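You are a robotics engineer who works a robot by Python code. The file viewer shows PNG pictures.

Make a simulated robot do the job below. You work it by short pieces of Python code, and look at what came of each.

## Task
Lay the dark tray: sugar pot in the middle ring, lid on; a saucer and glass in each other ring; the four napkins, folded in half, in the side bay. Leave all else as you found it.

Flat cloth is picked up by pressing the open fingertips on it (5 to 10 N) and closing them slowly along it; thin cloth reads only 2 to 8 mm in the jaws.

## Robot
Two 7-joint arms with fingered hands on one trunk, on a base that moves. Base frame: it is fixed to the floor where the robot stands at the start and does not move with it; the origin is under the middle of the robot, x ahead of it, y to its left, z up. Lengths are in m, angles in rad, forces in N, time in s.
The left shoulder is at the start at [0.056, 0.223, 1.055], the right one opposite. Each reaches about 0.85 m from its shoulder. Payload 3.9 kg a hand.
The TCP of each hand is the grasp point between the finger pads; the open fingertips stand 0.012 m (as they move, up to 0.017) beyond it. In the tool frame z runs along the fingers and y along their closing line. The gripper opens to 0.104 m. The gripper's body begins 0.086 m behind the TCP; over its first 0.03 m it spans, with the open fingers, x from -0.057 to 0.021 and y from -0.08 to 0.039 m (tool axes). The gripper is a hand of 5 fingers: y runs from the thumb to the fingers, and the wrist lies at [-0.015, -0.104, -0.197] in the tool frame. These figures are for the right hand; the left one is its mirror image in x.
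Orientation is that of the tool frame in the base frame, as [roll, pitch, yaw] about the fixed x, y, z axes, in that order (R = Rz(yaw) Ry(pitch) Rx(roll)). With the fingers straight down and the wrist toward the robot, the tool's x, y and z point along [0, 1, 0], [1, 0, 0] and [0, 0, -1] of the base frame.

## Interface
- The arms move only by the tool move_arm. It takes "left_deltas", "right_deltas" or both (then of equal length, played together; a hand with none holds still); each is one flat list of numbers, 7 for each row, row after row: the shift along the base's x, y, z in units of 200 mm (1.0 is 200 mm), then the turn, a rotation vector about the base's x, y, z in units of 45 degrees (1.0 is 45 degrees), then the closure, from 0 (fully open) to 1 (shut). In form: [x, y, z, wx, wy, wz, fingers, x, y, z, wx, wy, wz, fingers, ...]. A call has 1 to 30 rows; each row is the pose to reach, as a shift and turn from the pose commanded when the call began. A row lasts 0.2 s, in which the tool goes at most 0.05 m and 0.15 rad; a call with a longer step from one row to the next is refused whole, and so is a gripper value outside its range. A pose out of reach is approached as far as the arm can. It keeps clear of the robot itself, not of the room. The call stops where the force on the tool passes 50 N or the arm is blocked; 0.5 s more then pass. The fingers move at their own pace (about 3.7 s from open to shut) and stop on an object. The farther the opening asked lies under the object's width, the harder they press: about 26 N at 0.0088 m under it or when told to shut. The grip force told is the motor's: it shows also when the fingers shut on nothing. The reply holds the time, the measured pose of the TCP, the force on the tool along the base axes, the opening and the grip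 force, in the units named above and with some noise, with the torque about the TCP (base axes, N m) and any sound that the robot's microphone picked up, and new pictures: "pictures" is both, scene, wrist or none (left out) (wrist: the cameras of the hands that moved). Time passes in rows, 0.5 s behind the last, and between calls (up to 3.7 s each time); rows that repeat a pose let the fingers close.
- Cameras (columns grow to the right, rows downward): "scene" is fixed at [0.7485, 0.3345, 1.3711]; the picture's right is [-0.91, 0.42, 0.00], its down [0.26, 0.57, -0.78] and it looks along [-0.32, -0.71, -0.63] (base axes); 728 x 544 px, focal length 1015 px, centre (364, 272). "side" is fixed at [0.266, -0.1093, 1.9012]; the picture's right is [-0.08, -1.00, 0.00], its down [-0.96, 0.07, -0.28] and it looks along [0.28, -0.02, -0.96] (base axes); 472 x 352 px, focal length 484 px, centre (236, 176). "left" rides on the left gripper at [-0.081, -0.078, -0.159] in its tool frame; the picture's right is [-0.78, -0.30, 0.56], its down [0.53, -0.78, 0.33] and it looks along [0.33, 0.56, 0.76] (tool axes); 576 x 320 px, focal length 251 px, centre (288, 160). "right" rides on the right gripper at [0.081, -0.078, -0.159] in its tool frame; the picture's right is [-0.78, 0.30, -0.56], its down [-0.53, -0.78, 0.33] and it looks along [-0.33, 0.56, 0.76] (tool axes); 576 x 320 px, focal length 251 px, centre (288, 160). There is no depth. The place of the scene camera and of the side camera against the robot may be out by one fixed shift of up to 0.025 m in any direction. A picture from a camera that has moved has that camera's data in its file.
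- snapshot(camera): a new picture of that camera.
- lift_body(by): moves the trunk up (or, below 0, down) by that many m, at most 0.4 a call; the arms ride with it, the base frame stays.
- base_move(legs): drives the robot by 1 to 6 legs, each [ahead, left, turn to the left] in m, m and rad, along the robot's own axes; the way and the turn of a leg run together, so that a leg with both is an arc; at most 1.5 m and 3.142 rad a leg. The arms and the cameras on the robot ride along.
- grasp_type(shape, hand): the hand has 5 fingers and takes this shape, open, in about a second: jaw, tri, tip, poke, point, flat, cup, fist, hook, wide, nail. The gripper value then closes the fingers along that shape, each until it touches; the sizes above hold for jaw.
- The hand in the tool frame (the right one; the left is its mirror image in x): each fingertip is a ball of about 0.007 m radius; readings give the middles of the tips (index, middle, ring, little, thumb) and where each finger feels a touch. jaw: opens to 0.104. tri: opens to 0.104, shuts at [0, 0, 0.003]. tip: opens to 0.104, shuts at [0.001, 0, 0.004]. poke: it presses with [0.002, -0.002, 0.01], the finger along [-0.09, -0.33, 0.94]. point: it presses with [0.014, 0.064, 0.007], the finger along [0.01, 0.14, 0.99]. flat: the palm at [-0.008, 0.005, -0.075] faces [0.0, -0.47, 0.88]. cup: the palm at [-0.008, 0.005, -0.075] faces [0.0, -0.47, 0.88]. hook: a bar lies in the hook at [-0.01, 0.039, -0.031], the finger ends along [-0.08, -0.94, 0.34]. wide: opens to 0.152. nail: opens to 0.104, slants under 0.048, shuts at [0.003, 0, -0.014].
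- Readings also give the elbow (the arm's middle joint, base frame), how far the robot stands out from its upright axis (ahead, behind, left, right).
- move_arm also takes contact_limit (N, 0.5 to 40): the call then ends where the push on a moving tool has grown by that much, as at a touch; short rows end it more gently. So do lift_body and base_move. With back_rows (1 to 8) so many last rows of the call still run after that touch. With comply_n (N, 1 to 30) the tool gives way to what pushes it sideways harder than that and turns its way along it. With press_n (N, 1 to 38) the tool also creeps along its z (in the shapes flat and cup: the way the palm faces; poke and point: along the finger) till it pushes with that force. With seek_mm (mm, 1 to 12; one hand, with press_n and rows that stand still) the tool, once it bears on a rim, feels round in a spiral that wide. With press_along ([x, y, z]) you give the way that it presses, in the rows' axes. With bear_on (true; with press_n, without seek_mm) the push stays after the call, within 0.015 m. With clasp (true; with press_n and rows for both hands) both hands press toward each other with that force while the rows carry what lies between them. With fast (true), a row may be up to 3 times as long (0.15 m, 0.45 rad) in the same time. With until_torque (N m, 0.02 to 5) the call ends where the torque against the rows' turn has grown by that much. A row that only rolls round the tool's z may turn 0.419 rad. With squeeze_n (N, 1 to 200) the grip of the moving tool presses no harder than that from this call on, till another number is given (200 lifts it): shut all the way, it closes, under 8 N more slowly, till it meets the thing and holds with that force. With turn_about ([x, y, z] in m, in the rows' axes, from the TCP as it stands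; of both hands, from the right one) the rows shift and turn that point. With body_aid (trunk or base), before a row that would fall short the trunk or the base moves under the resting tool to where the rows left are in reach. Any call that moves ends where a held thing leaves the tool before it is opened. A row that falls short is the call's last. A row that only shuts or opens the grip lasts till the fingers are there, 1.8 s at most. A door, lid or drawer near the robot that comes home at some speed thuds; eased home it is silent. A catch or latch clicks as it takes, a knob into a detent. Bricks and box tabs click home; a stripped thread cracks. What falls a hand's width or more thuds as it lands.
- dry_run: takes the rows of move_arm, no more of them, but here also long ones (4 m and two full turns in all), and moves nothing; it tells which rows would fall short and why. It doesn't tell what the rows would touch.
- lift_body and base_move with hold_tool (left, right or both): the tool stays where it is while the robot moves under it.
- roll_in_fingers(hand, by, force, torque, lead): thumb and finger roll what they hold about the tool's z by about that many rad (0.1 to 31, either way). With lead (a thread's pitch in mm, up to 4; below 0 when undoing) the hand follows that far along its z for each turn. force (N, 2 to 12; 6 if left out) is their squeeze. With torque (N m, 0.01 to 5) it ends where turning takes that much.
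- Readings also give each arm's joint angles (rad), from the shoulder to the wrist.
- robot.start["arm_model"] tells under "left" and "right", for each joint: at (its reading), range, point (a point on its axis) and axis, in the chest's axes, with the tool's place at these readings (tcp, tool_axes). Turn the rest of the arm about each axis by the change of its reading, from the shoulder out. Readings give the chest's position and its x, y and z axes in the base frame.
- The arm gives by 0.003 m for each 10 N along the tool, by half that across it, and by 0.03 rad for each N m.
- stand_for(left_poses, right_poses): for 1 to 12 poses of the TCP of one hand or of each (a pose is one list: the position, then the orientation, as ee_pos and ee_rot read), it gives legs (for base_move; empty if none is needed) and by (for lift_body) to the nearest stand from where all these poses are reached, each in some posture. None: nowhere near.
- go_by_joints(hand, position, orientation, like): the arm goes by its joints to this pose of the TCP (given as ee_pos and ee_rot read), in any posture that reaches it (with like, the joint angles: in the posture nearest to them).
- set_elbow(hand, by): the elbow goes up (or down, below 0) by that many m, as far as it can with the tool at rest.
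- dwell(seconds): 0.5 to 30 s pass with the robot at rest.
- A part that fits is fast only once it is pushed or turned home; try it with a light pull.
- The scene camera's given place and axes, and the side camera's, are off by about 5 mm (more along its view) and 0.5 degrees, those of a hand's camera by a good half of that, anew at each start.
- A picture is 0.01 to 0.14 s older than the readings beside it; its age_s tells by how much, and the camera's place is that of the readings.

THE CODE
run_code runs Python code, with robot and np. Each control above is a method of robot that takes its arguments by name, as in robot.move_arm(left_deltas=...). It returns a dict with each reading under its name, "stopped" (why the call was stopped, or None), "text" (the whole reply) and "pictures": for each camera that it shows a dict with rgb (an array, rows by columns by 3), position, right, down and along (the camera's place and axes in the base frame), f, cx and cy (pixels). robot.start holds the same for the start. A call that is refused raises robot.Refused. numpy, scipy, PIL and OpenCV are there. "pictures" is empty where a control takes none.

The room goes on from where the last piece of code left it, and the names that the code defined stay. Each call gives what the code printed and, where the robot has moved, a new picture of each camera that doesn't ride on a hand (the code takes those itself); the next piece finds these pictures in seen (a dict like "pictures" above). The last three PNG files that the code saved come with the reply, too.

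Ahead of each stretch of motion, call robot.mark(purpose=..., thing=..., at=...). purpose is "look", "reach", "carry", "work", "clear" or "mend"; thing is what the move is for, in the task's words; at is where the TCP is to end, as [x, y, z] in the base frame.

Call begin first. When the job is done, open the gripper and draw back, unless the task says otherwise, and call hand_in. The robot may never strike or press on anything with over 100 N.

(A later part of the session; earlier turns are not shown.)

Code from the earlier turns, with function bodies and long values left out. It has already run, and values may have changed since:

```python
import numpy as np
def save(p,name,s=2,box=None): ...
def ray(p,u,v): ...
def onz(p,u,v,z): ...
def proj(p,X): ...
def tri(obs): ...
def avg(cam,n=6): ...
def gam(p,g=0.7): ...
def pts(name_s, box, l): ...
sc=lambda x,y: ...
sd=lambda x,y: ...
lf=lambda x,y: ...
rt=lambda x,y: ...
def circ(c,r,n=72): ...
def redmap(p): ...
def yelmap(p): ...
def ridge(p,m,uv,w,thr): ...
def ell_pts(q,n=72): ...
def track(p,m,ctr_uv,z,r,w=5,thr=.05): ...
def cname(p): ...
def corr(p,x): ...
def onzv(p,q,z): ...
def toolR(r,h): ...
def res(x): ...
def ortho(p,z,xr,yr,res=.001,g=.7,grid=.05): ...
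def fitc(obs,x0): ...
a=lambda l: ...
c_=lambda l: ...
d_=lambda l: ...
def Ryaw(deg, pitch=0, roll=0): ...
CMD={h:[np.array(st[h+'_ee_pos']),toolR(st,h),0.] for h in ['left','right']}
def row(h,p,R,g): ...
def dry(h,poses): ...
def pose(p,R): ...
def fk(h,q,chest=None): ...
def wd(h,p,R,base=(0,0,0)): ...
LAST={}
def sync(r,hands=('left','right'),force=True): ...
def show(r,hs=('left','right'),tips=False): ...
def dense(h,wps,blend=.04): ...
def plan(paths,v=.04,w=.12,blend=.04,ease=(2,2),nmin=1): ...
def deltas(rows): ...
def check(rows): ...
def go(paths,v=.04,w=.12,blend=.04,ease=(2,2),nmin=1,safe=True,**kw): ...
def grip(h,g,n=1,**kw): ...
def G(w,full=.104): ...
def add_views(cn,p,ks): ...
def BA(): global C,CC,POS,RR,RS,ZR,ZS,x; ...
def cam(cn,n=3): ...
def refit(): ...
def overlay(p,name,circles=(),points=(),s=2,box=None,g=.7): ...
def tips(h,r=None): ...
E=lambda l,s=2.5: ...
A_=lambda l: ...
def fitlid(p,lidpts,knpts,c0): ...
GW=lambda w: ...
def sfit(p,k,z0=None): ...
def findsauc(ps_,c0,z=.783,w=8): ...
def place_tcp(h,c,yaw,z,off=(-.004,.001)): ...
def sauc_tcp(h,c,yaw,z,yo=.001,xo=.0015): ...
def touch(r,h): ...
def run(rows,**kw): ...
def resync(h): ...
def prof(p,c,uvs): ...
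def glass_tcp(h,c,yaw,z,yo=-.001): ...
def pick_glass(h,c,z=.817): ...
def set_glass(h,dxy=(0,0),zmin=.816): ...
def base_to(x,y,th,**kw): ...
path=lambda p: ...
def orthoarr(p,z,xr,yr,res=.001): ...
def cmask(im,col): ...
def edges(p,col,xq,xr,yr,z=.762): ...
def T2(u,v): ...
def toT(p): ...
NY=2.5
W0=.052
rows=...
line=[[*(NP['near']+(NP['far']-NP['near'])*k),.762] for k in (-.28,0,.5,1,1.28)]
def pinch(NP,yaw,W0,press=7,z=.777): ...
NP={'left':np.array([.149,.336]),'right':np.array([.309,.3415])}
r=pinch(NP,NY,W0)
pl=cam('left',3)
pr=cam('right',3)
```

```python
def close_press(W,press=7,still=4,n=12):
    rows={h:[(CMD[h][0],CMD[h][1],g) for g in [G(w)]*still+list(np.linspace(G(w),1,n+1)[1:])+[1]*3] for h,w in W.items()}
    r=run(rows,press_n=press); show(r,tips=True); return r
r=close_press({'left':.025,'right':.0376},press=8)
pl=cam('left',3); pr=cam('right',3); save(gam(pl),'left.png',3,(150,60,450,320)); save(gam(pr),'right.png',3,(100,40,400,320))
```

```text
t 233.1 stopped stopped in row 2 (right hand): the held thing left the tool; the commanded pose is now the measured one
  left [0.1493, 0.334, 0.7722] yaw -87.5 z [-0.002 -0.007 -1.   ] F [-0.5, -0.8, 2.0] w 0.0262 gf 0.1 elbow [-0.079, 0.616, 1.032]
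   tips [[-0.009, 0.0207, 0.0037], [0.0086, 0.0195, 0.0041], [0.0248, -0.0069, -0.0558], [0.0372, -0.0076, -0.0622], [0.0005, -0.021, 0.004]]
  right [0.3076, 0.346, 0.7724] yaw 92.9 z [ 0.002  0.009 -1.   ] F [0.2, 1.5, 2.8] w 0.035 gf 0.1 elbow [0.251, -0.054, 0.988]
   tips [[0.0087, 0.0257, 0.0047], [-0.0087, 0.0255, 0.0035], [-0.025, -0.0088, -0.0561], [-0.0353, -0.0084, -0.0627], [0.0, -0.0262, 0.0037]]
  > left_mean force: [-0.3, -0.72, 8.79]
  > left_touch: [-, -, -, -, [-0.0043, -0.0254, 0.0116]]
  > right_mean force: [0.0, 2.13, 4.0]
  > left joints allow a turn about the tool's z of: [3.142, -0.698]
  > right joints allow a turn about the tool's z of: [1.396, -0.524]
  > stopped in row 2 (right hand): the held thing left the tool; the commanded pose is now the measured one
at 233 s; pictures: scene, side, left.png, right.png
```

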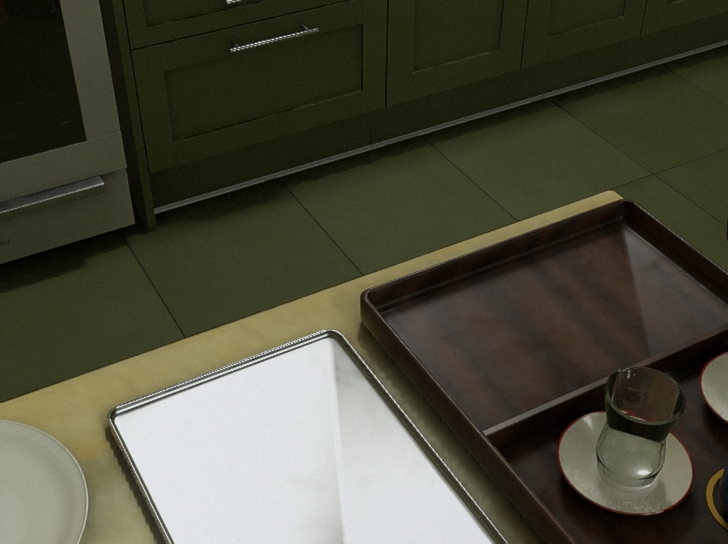

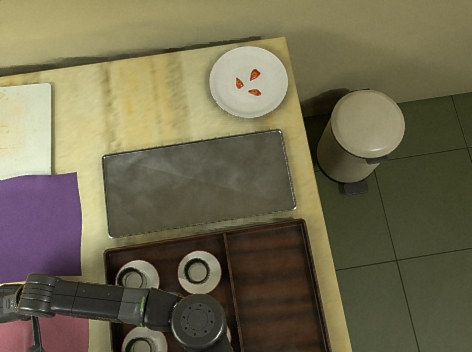

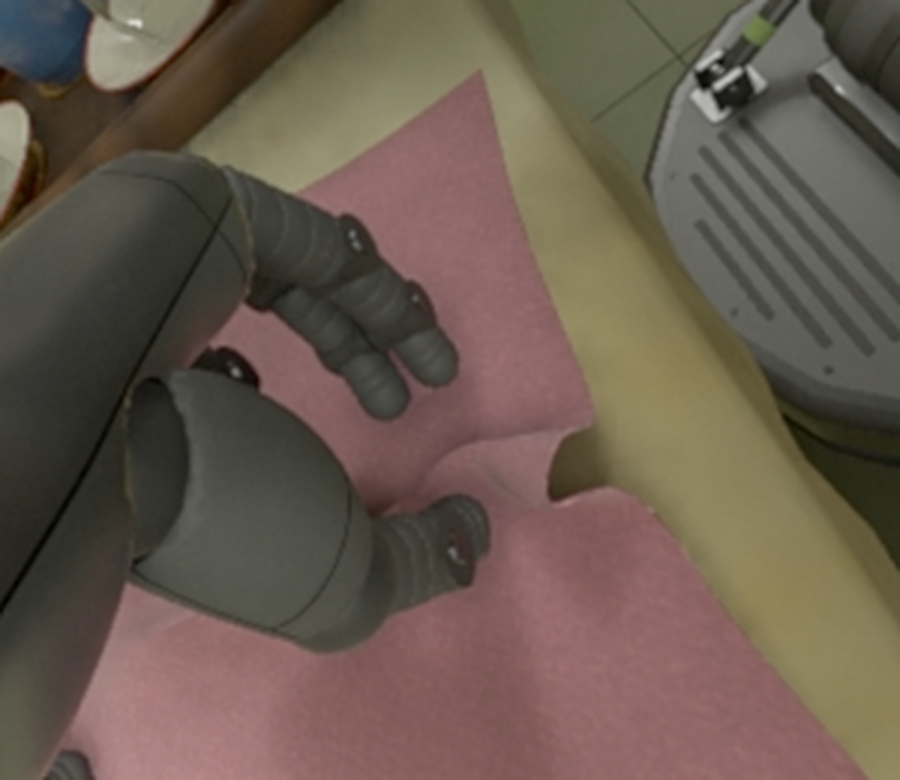

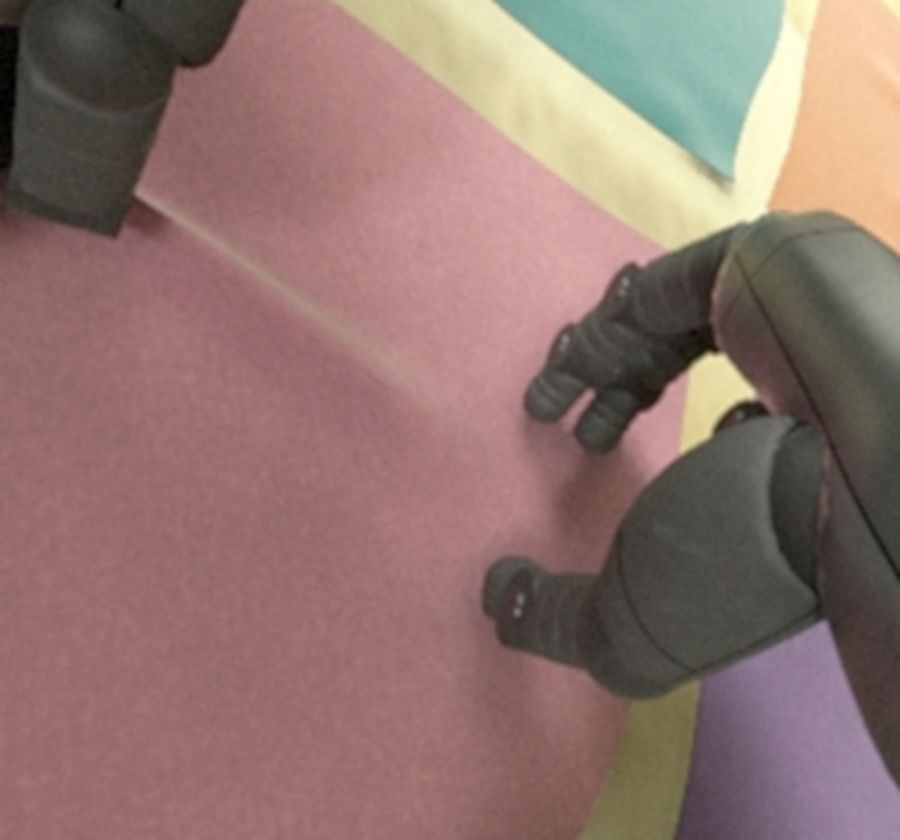

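```python
print(LAST['r']['text'])
```

```text
t: 233.1
left_ee_pos: [0.1493, 0.334, 0.7722]
left_ee_rot: [3.135, 0.002, 0.043]
left_ft_force: [-0.5, -0.8, 2.0]
left_mean force: [-0.3, -0.72, 8.79]
left_torque: [0.03, -0.03, 0.04]
left_grip_width: 0.0262
left_gripper_force: 0.1
left_shape: tri
left_fingertips: [[-0.009, 0.0207, 0.0037], [0.0086, 0.0195, 0.0041], [0.0248, -0.0069, -0.0558], [0.0372, -0.0076, -0.0622], [0.0005, -0.021, 0.004]]
left_touch: [-, -, -, -, [-0.0043, -0.0254, 0.0116]]
left_joint angles: [0.901, 1.497, -1.04, 2.276, 1.895, -0.981, -1.042]
left_elbow: [-0.079, 0.616, 1.032]
right_ee_pos: [0.3076, 0.346, 0.7724]
right_ee_rot: [3.133, 0.002, -3.091]
right_ft_force: [0.2, 1.5, 2.8]
right_mean force: [0.0, 2.13, 4.0]
right_torque: [0.01, 0.02, 0.0]
right_grip_width: 0.035
right_gripper_force: 0.1
right_shape: tri
right_fingertips: [[0.0087, 0.0257, 0.0047], [-0.0087, 0.0255, 0.0035], [-0.025, -0.0088, -0.0561], [-0.0353, -0.0084, -0.0627], [0.0, -0.0262, 0.0037]]
right_joint angles: [1.517, -0.178, -1.557, 1.121, 1.545, -0.892, -0.312]
right_elbow: [0.251, -0.054, 0.988]
left joints allow a turn about the tool's z of: [3.142, -0.698]
right joints allow a turn about the tool's z of: [1.396, -0.524]
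trunk travel left (down, up): [-0.18, 0.212]
robot x, y, heading: [-0.126, 0.0616, 0.077]
stands out: [0.52, 0.42, 0.62, 0.28]
chest position: [-0.1096, 0.0657, 1.0616]
chest axes: [[0.984, 0.0759, -0.1609], [-0.0773, 0.997, -0.0023], [0.1603, 0.0147, 0.987]]
stopped in row 2 (right hand): the held thing left the tool; the commanded pose is now the measured one
at 233 s; pictures: none, as the robot has not moved
```

```python
robot.mark(purpose='mend',thing='pink napkin',at=[.309,.3415,.778])
CMD['right'][2]=G(.035)
r=go({'right':[([CMD['right'][0][0],CMD['right'][0][1],.779],None,G(.037)),([.309,.3405,.779],Ryaw(NY+90),G(.058))]},v=.01,ease=(0,0),safe=False); show(r,['right'])
robot.mark(purpose='work',thing='pink napkin',at=[.149,.336,.772])
r=close_press({'left':.026},press=7,still=2,n=6)
pl=cam('left',3); pr=cam('right',3); save(gam(pl),'left.png',3,(150,60,450,320)); save(gam(pr),'right.png',3,(100,40,400,320))
```

```text
t 234.3 stopped None
  right [0.3088, 0.34, 0.7771] yaw 92.9 z [ 0.002  0.007 -1.   ] F [0.1, 0.2, -0.8] w 0.057 gf 0.0 elbow [0.253, -0.061, 0.99]
  > right joints allow a turn about the tool's z of: [1.571, -0.524]
t 238.2 stopped None
  left [0.1479, 0.3342, 0.7718] yaw -87.5 z [-0.004 -0.013 -1.   ] F [-4.4, 1.7, 10.4] w 0.0008 gf 26.1 elbow [-0.079, 0.616, 1.032]
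   tips [[-0.0048, 0.0079, 0.0042], [0.0082, 0.0029, 0.0015], [0.0246, -0.0045, -0.0646], [0.037, -0.0056, -0.0702], [-0.0018, 0.0014, -0.0003]]
  right [0.3086, 0.3402, 0.7772] yaw 92.9 z [ 0.002  0.007 -1.   ] F [0.1, 0.0, -0.8] w 0.057 gf 0.0 elbow [0.253, -0.06, 0.99]
   tips [[0.0095, 0.0359, 0.004], [-0.0088, 0.0366, 0.004], [-0.0253, -0.0079, -0.0539], [-0.0353, -0.0084, -0.0627], [0.0007, -0.037, 0.0028]]
  > left_mean force: [-0.28, -0.57, 6.74]
  > right_mean force: [0.18, -0.04, -0.82]
  > left joints allow a turn about the tool's z of: [3.142, -0.698]
at 238 s; pictures: scene, side, left.png, right.png
```

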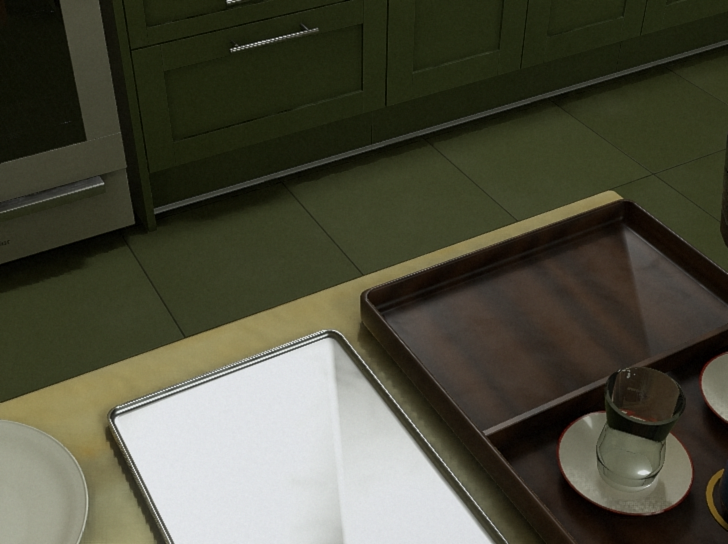

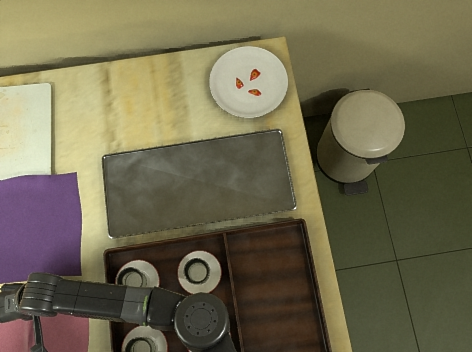

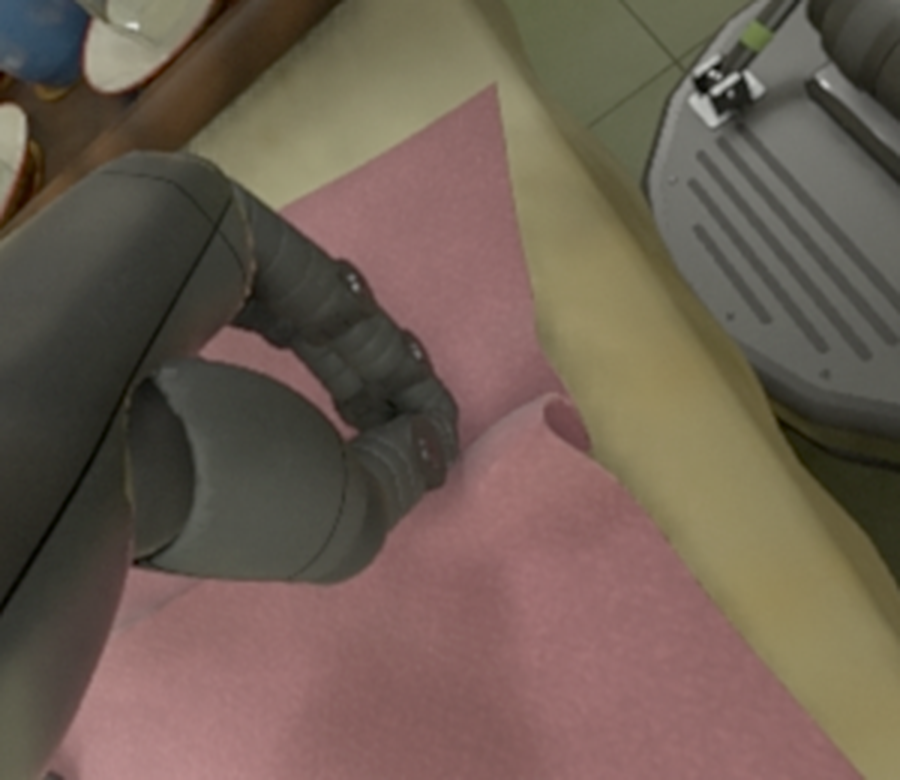

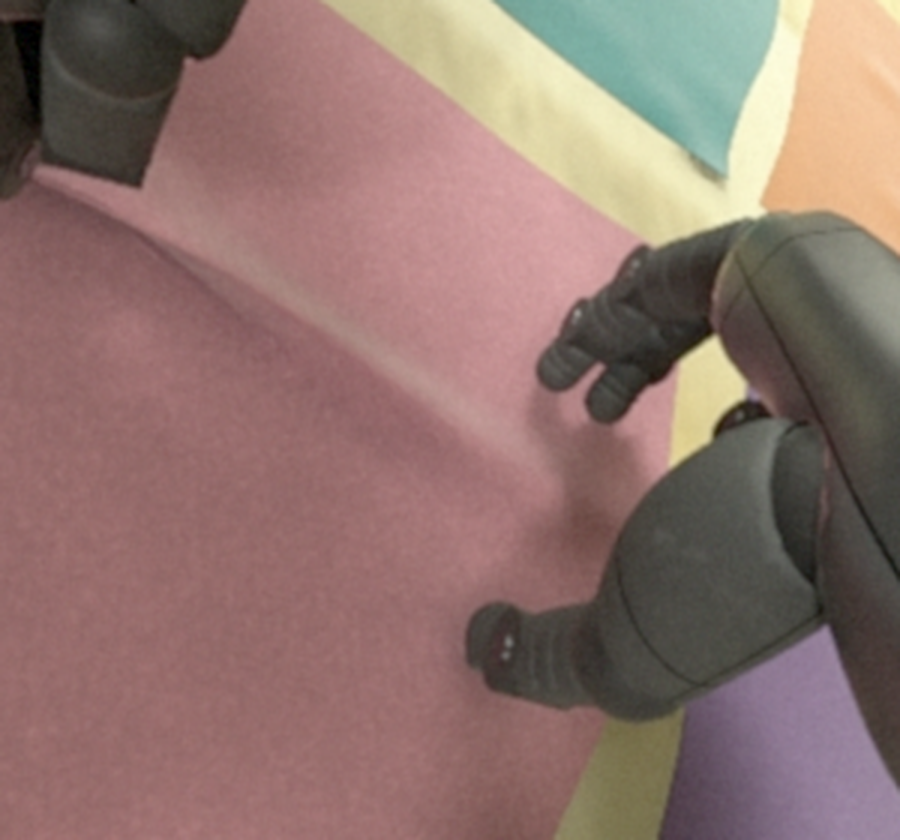

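```python
p=CMD['left'][0].copy()
r=go({'left':[([.149,.335,.787],Ryaw(NY-90),None)]},v=.005,ease=(0,0),safe=False); show(r,['left'],True)
pl=cam('left',3); pr=cam('right',3); save(gam(pl),'left.png',4,(200,90,420,300)); save(gam(pr),'right.png',3,(0,40,400,320))
```

```text
t 239.5 stopped stopped in row 4 (left hand): the held thing left the tool; the commanded pose is now the measured one
  left [0.1507, 0.335, 0.7831] yaw -87.5 z [ 0.    -0.007 -1.   ] F [-0.2, 0.0, -0.2] w 0.0008 gf 26.2 elbow [-0.08, 0.616, 1.035]
   tips [[-0.0033, 0.0091, 0.0036], [0.0079, 0.0014, 0.0009], [0.0246, -0.0045, -0.0646], [0.037, -0.0056, -0.0702], [-0.0018, 0.0014, -0.0003]]
  > left joints allow a turn about the tool's z of: [3.142, -0.698]
  > stopped in row 4 (left hand): the held thing left the tool; the commanded pose is now the measured one
at 239 s; pictures: scene, side, left.png, right.png
```

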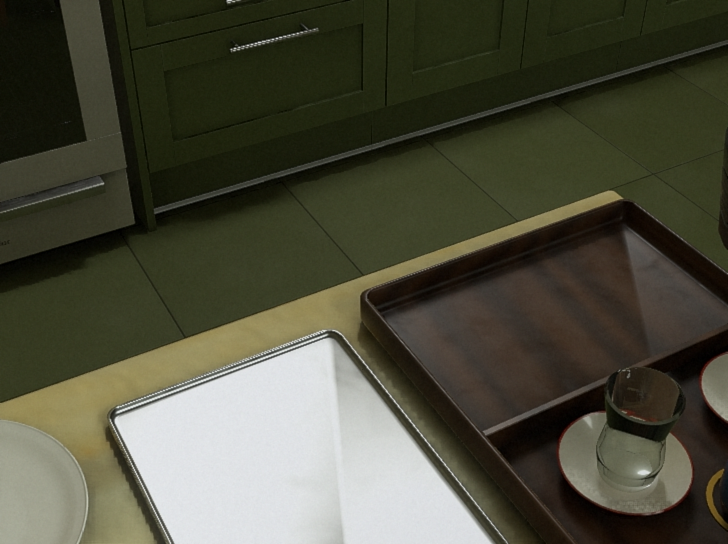

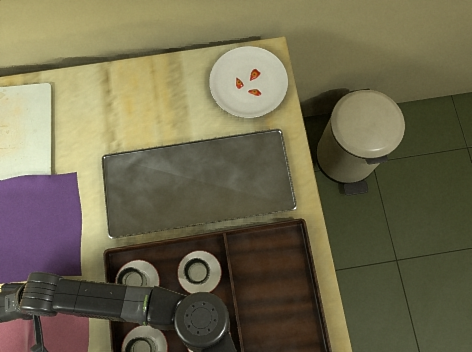

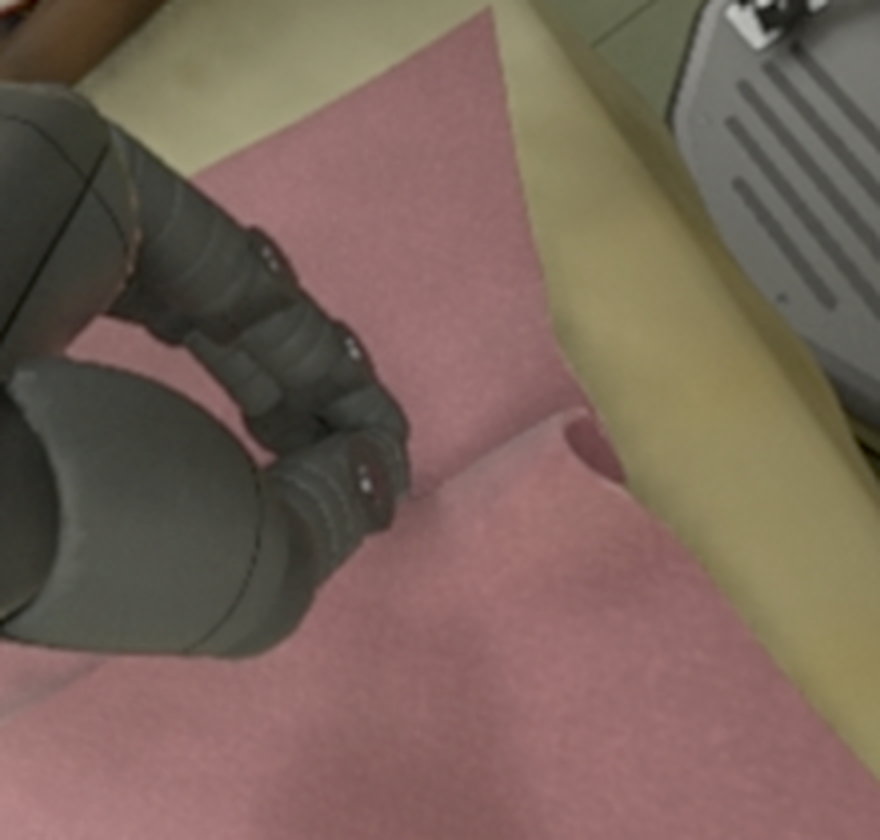

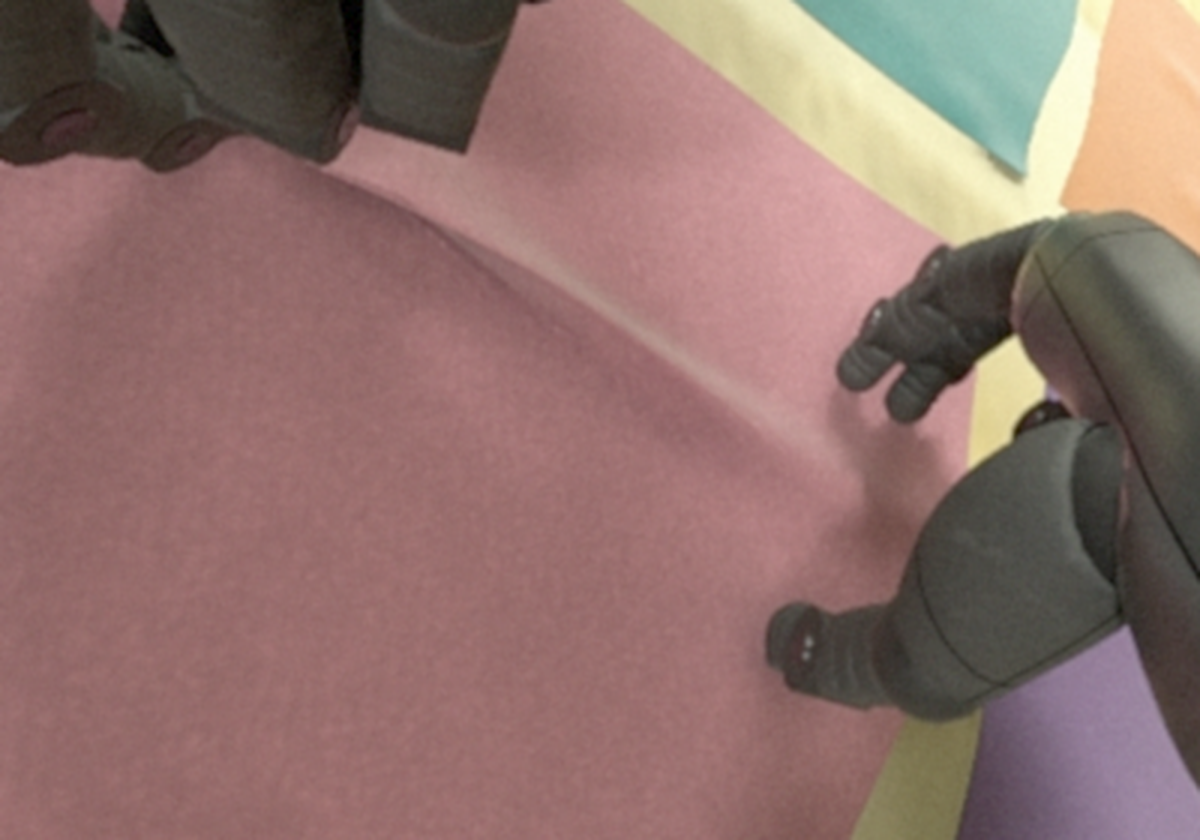

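```python
robot.mark(purpose='mend',thing='pink napkin',at=[.305,.3415,.778])
r=go({'left':[([.149,.335,.80],None,G(.02))],'right':[([.305,.3415,.795],Ryaw(NY+90),G(.07))]},v=.015,ease=(0,1)); resync('left'); resync('right')
for h in ('left','right'):
    r=robot.grasp_type(shape='jaw',hand=h); LAST['r']=r; CMD[h][2]=0
show(r,tips=True)
pl=cam('left',3); pr=cam('right',3)
ortho(pl,.761,(.05,.4),(.15,.52),.0005).save('o.png'); ortho(pr,.761,(.05,.4),(.15,.52),.0005).save('o2.png')
pd=cam('side',4); edges(pd,'pink',[.335,.31,.28,.25],(.2,.4),(.17,.5),.761)
```

```text
t 242.7 stopped None
  left [0.1489, 0.3347, 0.8] yaw -87.5 z [-0.002 -0.009 -1.   ] F [-0.1, 0.2, -0.2] w 0.1037 gf 0.0 elbow [-0.083, 0.616, 1.041]
   tips [[-0.0047, 0.0591, 0.0022], [0.0106, 0.0585, 0.0039], [0.0268, 0.0602, 0.0003], [0.0446, 0.0569, -0.019], [0.0, -0.0602, 0.0017]]
  right [0.3057, 0.3412, 0.793] yaw 92.9 z [-0.     0.007 -1.   ] F [-0.1, 0.5, -1.1] w 0.0954 gf 0.0 elbow [0.255, -0.061, 0.998]
   tips [[0.006, 0.0569, 0.0027], [-0.0114, 0.0586, 0.0039], [-0.0282, 0.0509, 0.0006], [-0.0433, 0.0461, -0.0138], [0.0012, -0.0585, 0.002]]
   0.335
   0.31
   0.28 0.216 0.412 0.314
   0.25 0.215 0.41 0.3125
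at 250 s; pictures: scene, side, o.png, o2.png
```

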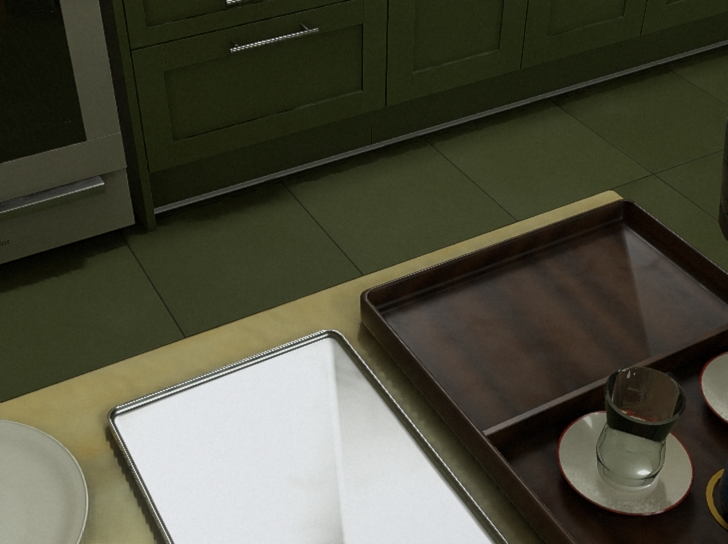

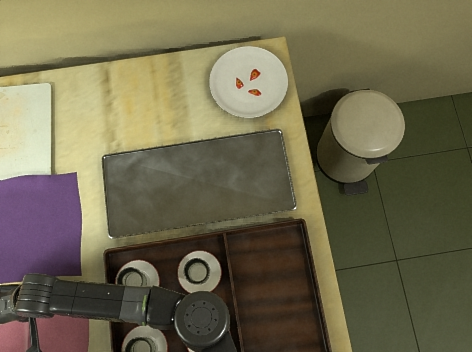

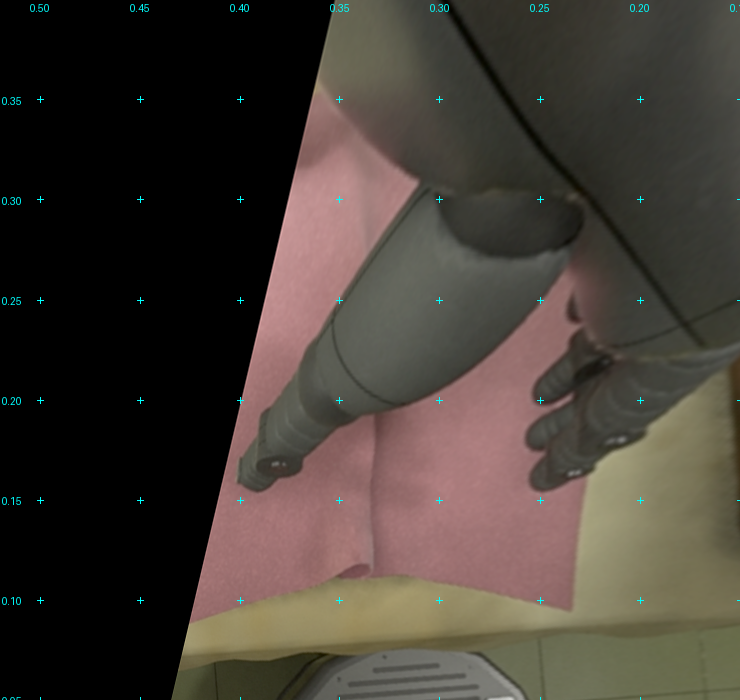

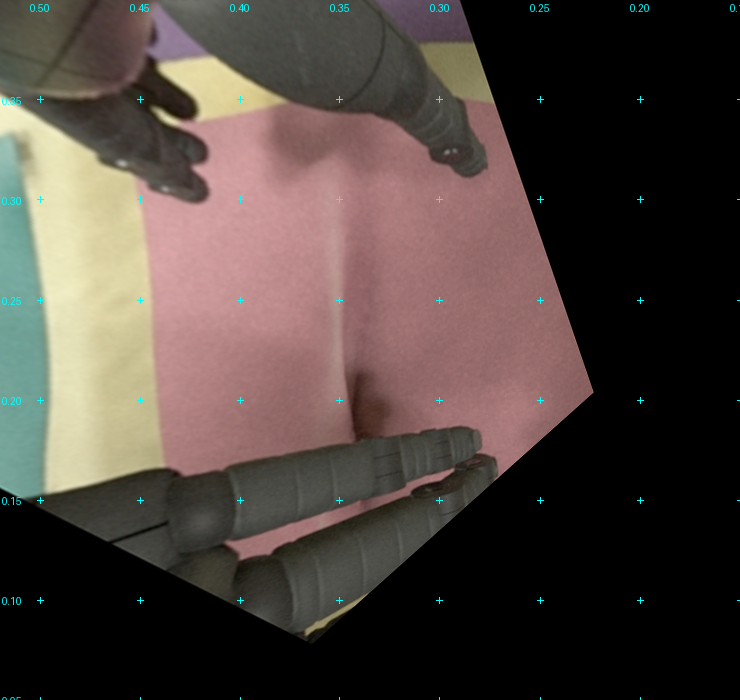

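```python
robot.mark(purpose='work',thing='pink napkin',at=[.305,.3365,.772])
r=go({'right':[([.305,.3365,.79],Ryaw(NY+90),G(.08)),([.305,.3365,.7755],None,G(.076))]},v=.008,ease=(0,1),blend=.005); show(r,['right'],True)
r=close_press({'right':.076},press=7,still=3,n=16); print(r['right_torque'])
pl=cam('left',3); pr=cam('right',3); save(gam(pl),'left.png',3,(120,90,420,320)); save(gam(pr),'right.png',3,(100,40,400,320))
```

```text
t 252.7 stopped None
  right [0.3047, 0.3367, 0.7757] yaw 92.5 z [-0.     0.006 -1.   ] F [0.2, -0.2, -0.5] w 0.0775 gf 0.0 elbow [0.254, -0.065, 0.988]
   tips [[0.0059, 0.045, 0.0041], [-0.0109, 0.0452, 0.0038], [-0.0268, 0.0462, -0.0001], [-0.0425, 0.0431, -0.0131], [-0.0008, -0.0459, 0.0034]]
  > right joints allow a turn about the tool's z of: [1.571, -0.698]
t 255.9 stopped stopped in row 8 (right hand): the held thing left the tool; the commanded pose is now the measured one
  left [0.1489, 0.3349, 0.7998] yaw -87.5 z [-0.002 -0.009 -1.   ] F [-0.1, 0.2, -0.1] w 0.1037 gf 0.1 elbow [-0.083, 0.616, 1.041]
   tips [[-0.0047, 0.0591, 0.0022], [0.0106, 0.0585, 0.0039], [0.0268, 0.0602, 0.0003], [0.0446, 0.0569, -0.019], [0.0, -0.0602, 0.0017]]
  right [0.3049, 0.3393, 0.7721] yaw 92.3 z [-0.003  0.006 -1.   ] F [0.0, 0.3, 3.0] w 0.0536 gf 0.1 elbow [0.253, -0.062, 0.985]
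   tips [[0.006, 0.0395, 0.0039], [-0.0107, 0.0346, 0.0039], [-0.0262, 0.0323, 0.0], [-0.0425, 0.0355, -0.012], [-0.0001, -0.0328, 0.0033]]
  > left_mean force: [-0.12, 0.12, -0.15]
  > right_mean force: [0.19, 0.35, 5.27]
  > right joints allow a turn about the tool's z of: [1.571, -0.698]
  > stopped in row 8 (right hand): the held thing left the tool; the commanded pose is now the measured one
[0.02, 0.04, 0.02]
at 256 s; pictures: scene, side, left.png, right.png
```

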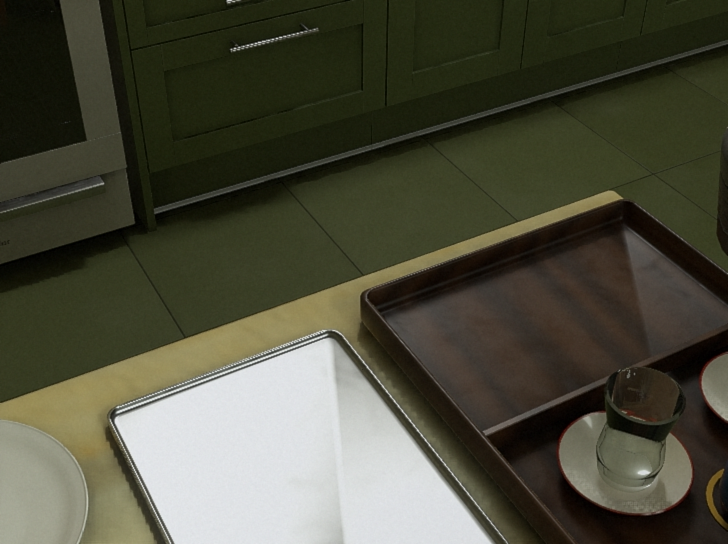

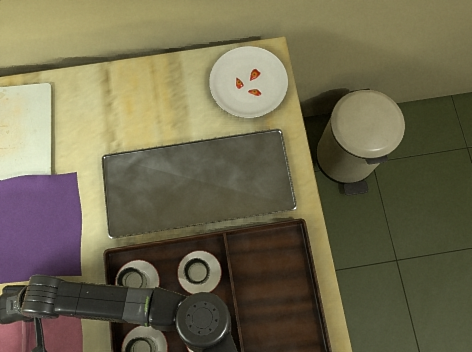

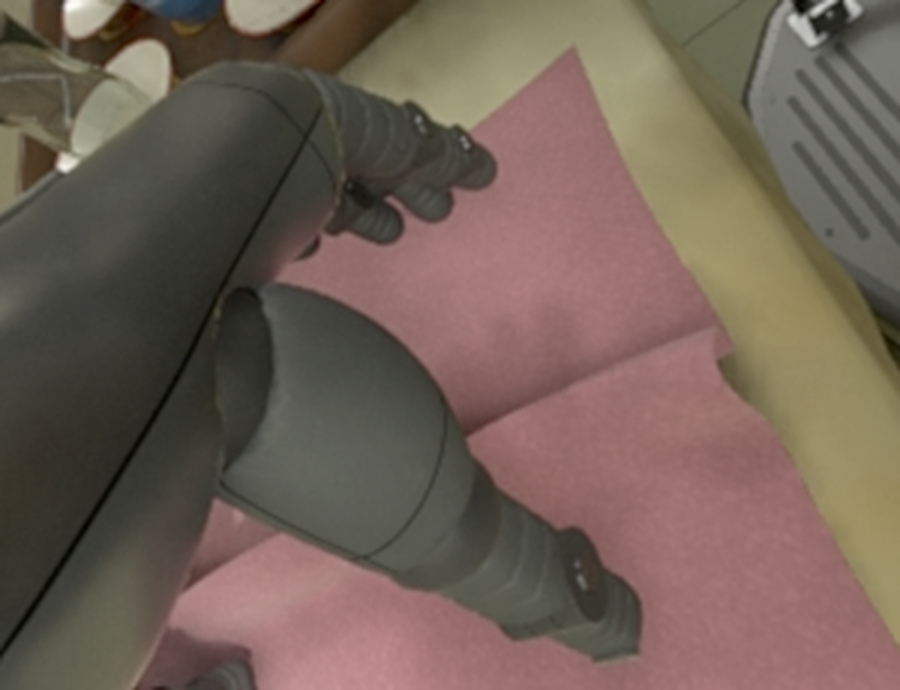

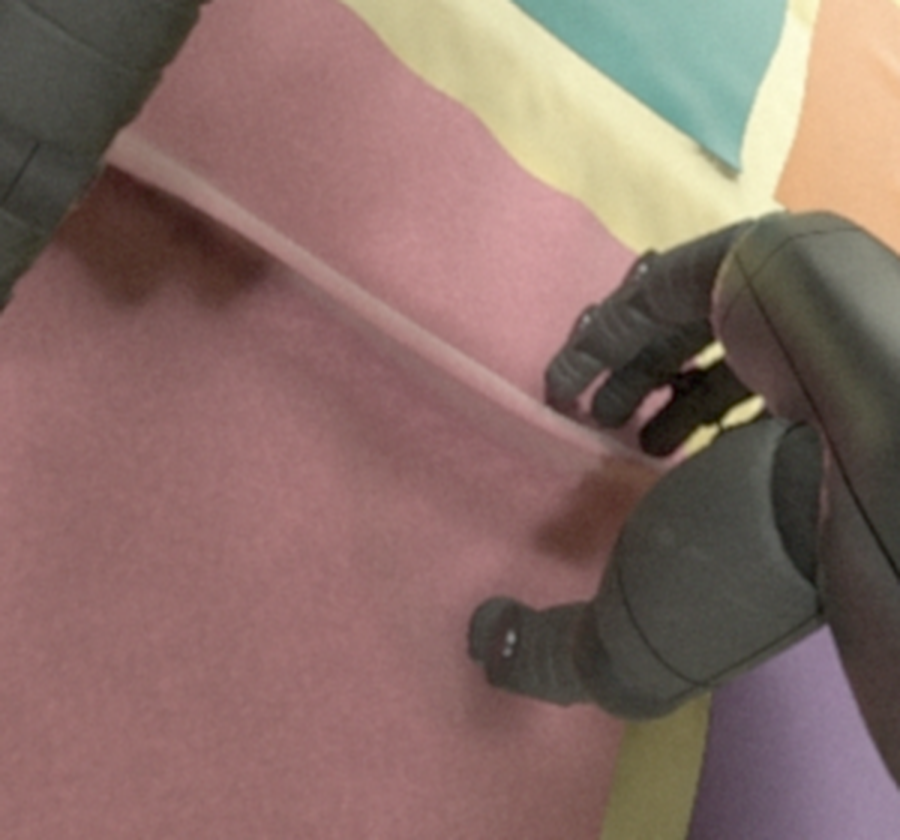

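```python
ps={c:cam(c,3) for c in ('scene','left','right')}
save(gam(ps['scene']),'a.png',2)
save(gam(ps['left']),'b.png',2)
save(gam(ps['right']),'c.png',2)
```

```text
at 256 s; pictures: a.png, b.png, c.png
```

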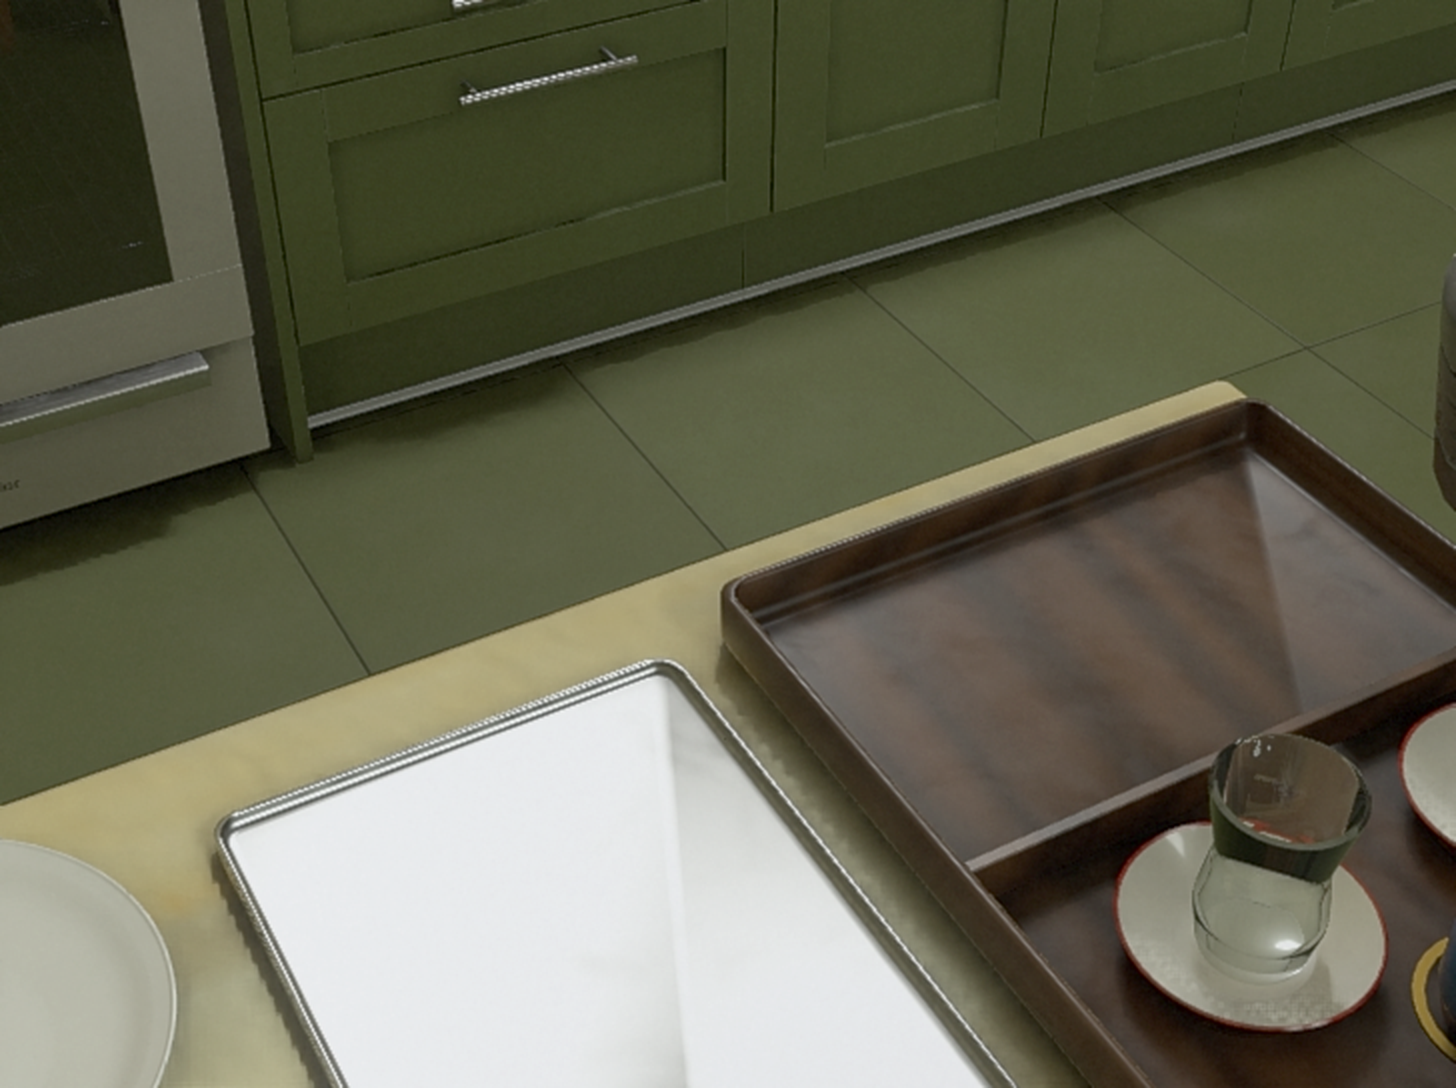

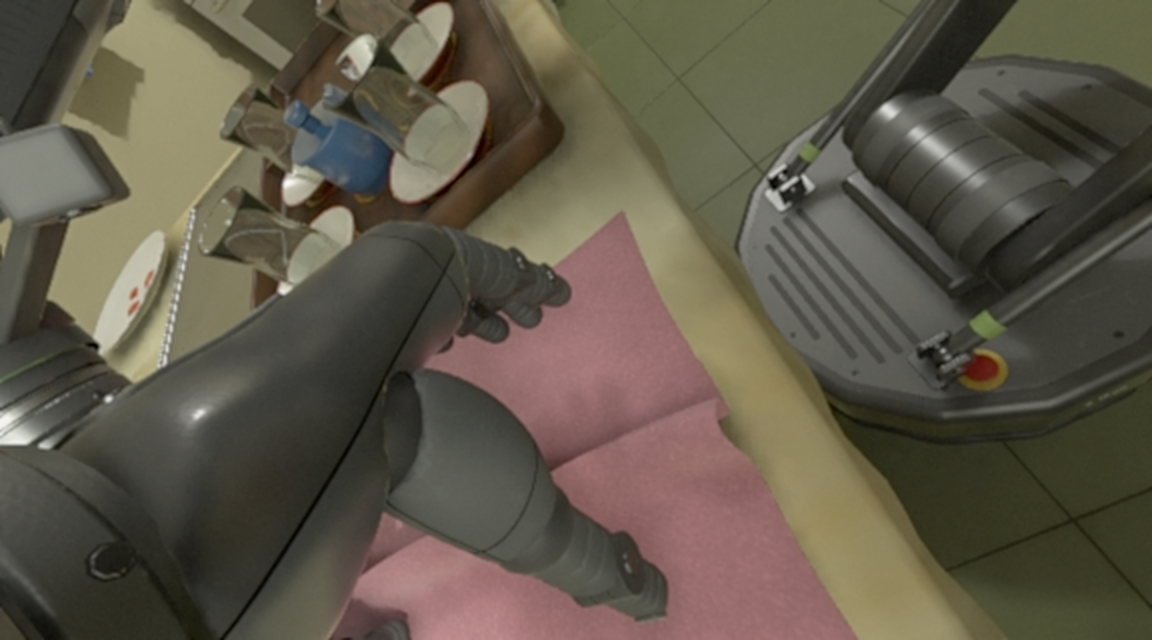

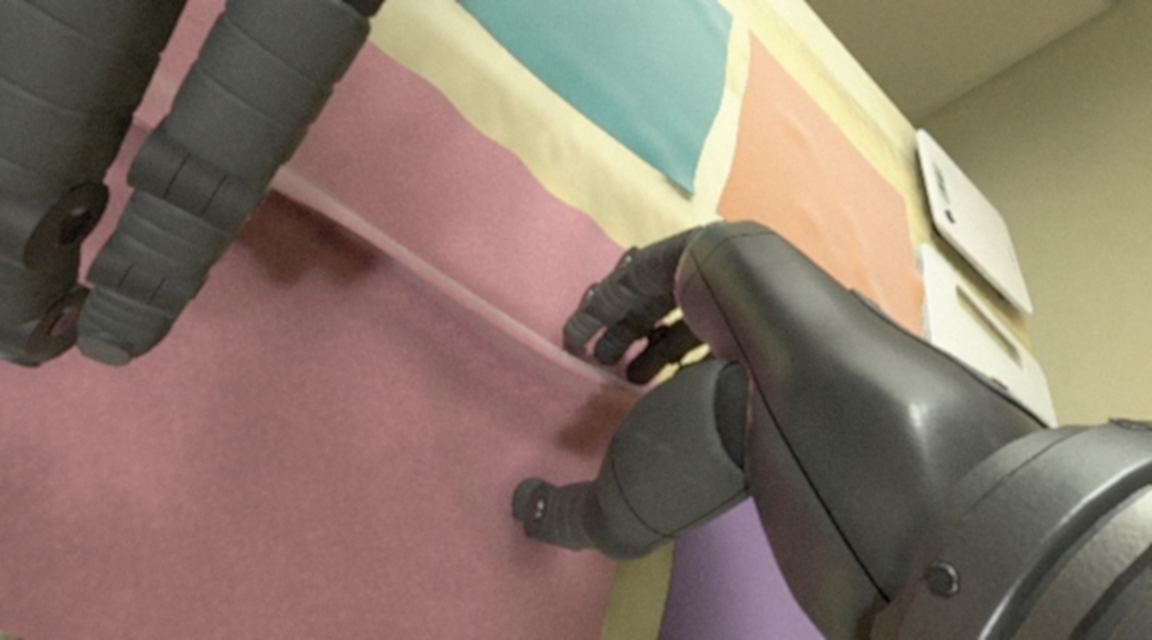

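```python
robot.mark(purpose='work',thing='pink napkin',at=[.305,.339,.771])
CMD['right'][2]=G(.0536)
r=close_press({'right':.0536},press=7,still=3,n=10)
ps={c:cam(c,2) for c in ('left','right')}
save(gam(ps['left']),'b.png',2)
save(gam(ps['right']),'c.png',2)
```

```text
t 263.4 stopped None
  left [0.1485, 0.3343, 0.8002] yaw -87.5 z [ 0.    -0.009 -1.   ] F [0.0, -0.2, -0.1] w 0.1037 gf 0.1 elbow [-0.083, 0.616, 1.041]
   tips [[-0.0047, 0.0591, 0.0022], [0.0106, 0.0585, 0.0039], [0.0268, 0.0602, 0.0003], [0.0446, 0.0569, -0.019], [0.0, -0.0602, 0.0017]]
  right [0.3045, 0.3388, 0.7711] yaw 92.3 z [-0.004  0.012 -1.   ] F [-0.2, -0.7, 7.8] w 0.0068 gf 26.1 elbow [0.252, -0.063, 0.983]
   tips [[0.005, 0.0112, 0.0028], [-0.0116, 0.0079, 0.0023], [-0.0267, 0.0065, 0.0003], [-0.0428, 0.0087, -0.0118], [0.0012, -0.0022, -0.0004]]
  > left_mean force: [-0.02, -0.05, -0.06]
  > right_mean force: [0.41, 0.87, 6.85]
  > right_touch: [[0.0088, 0.011, 0.0116], -, -, -, -]
  > right joints allow a turn about the tool's z of: [1.571, -0.524]
at 263 s; pictures: scene, side, b.png, c.png
```

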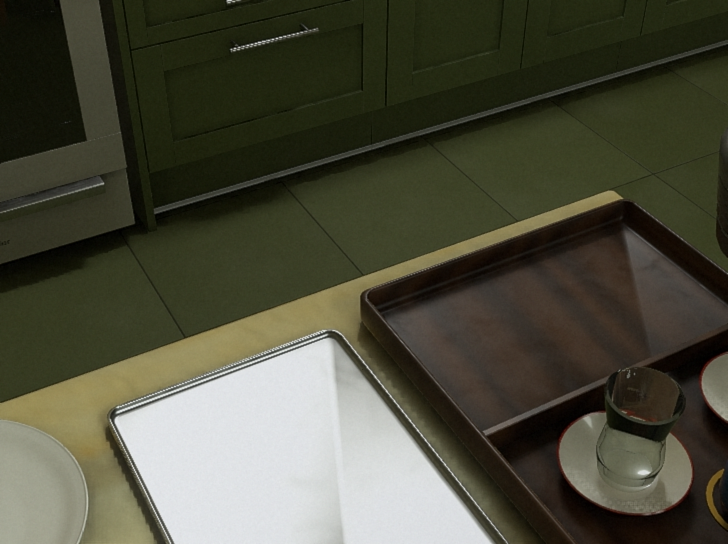

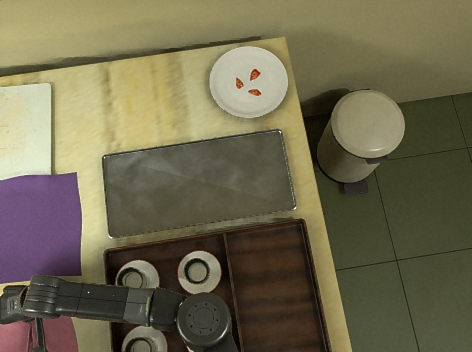

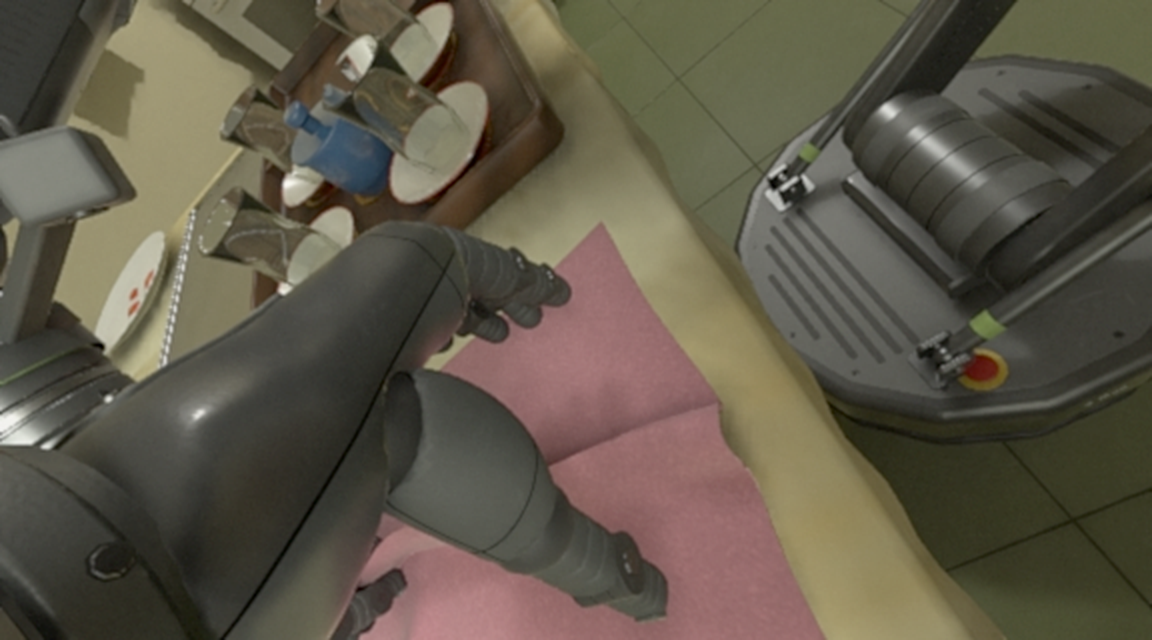

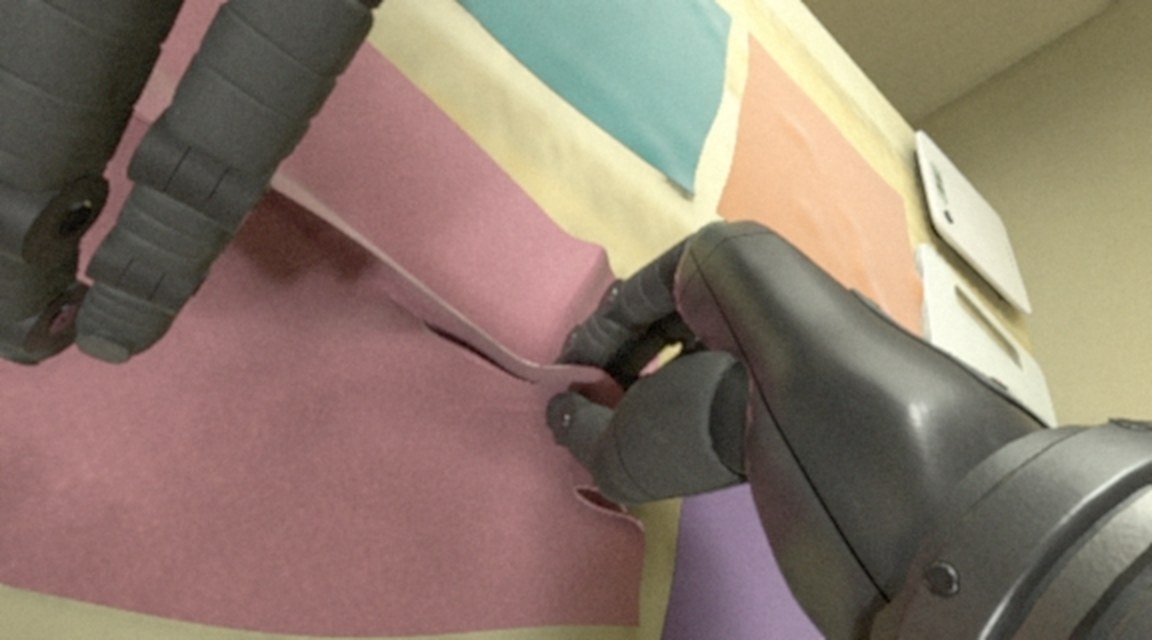

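```python
ps={c:cam(c,4) for c in ('left','right')}
save(gam(ps['right']),'c.png',6,(190,120,370,290))
ortho(gam(ps['left']),.765,(0.05,.40),(.17,.52),.0005).save('a.png')
ortho(gam(ps['right']),.765,(0.05,.40),(.17,.52),.0005).save('b.png')
```

```text
at 263 s; pictures: c.png, a.png, b.png
```

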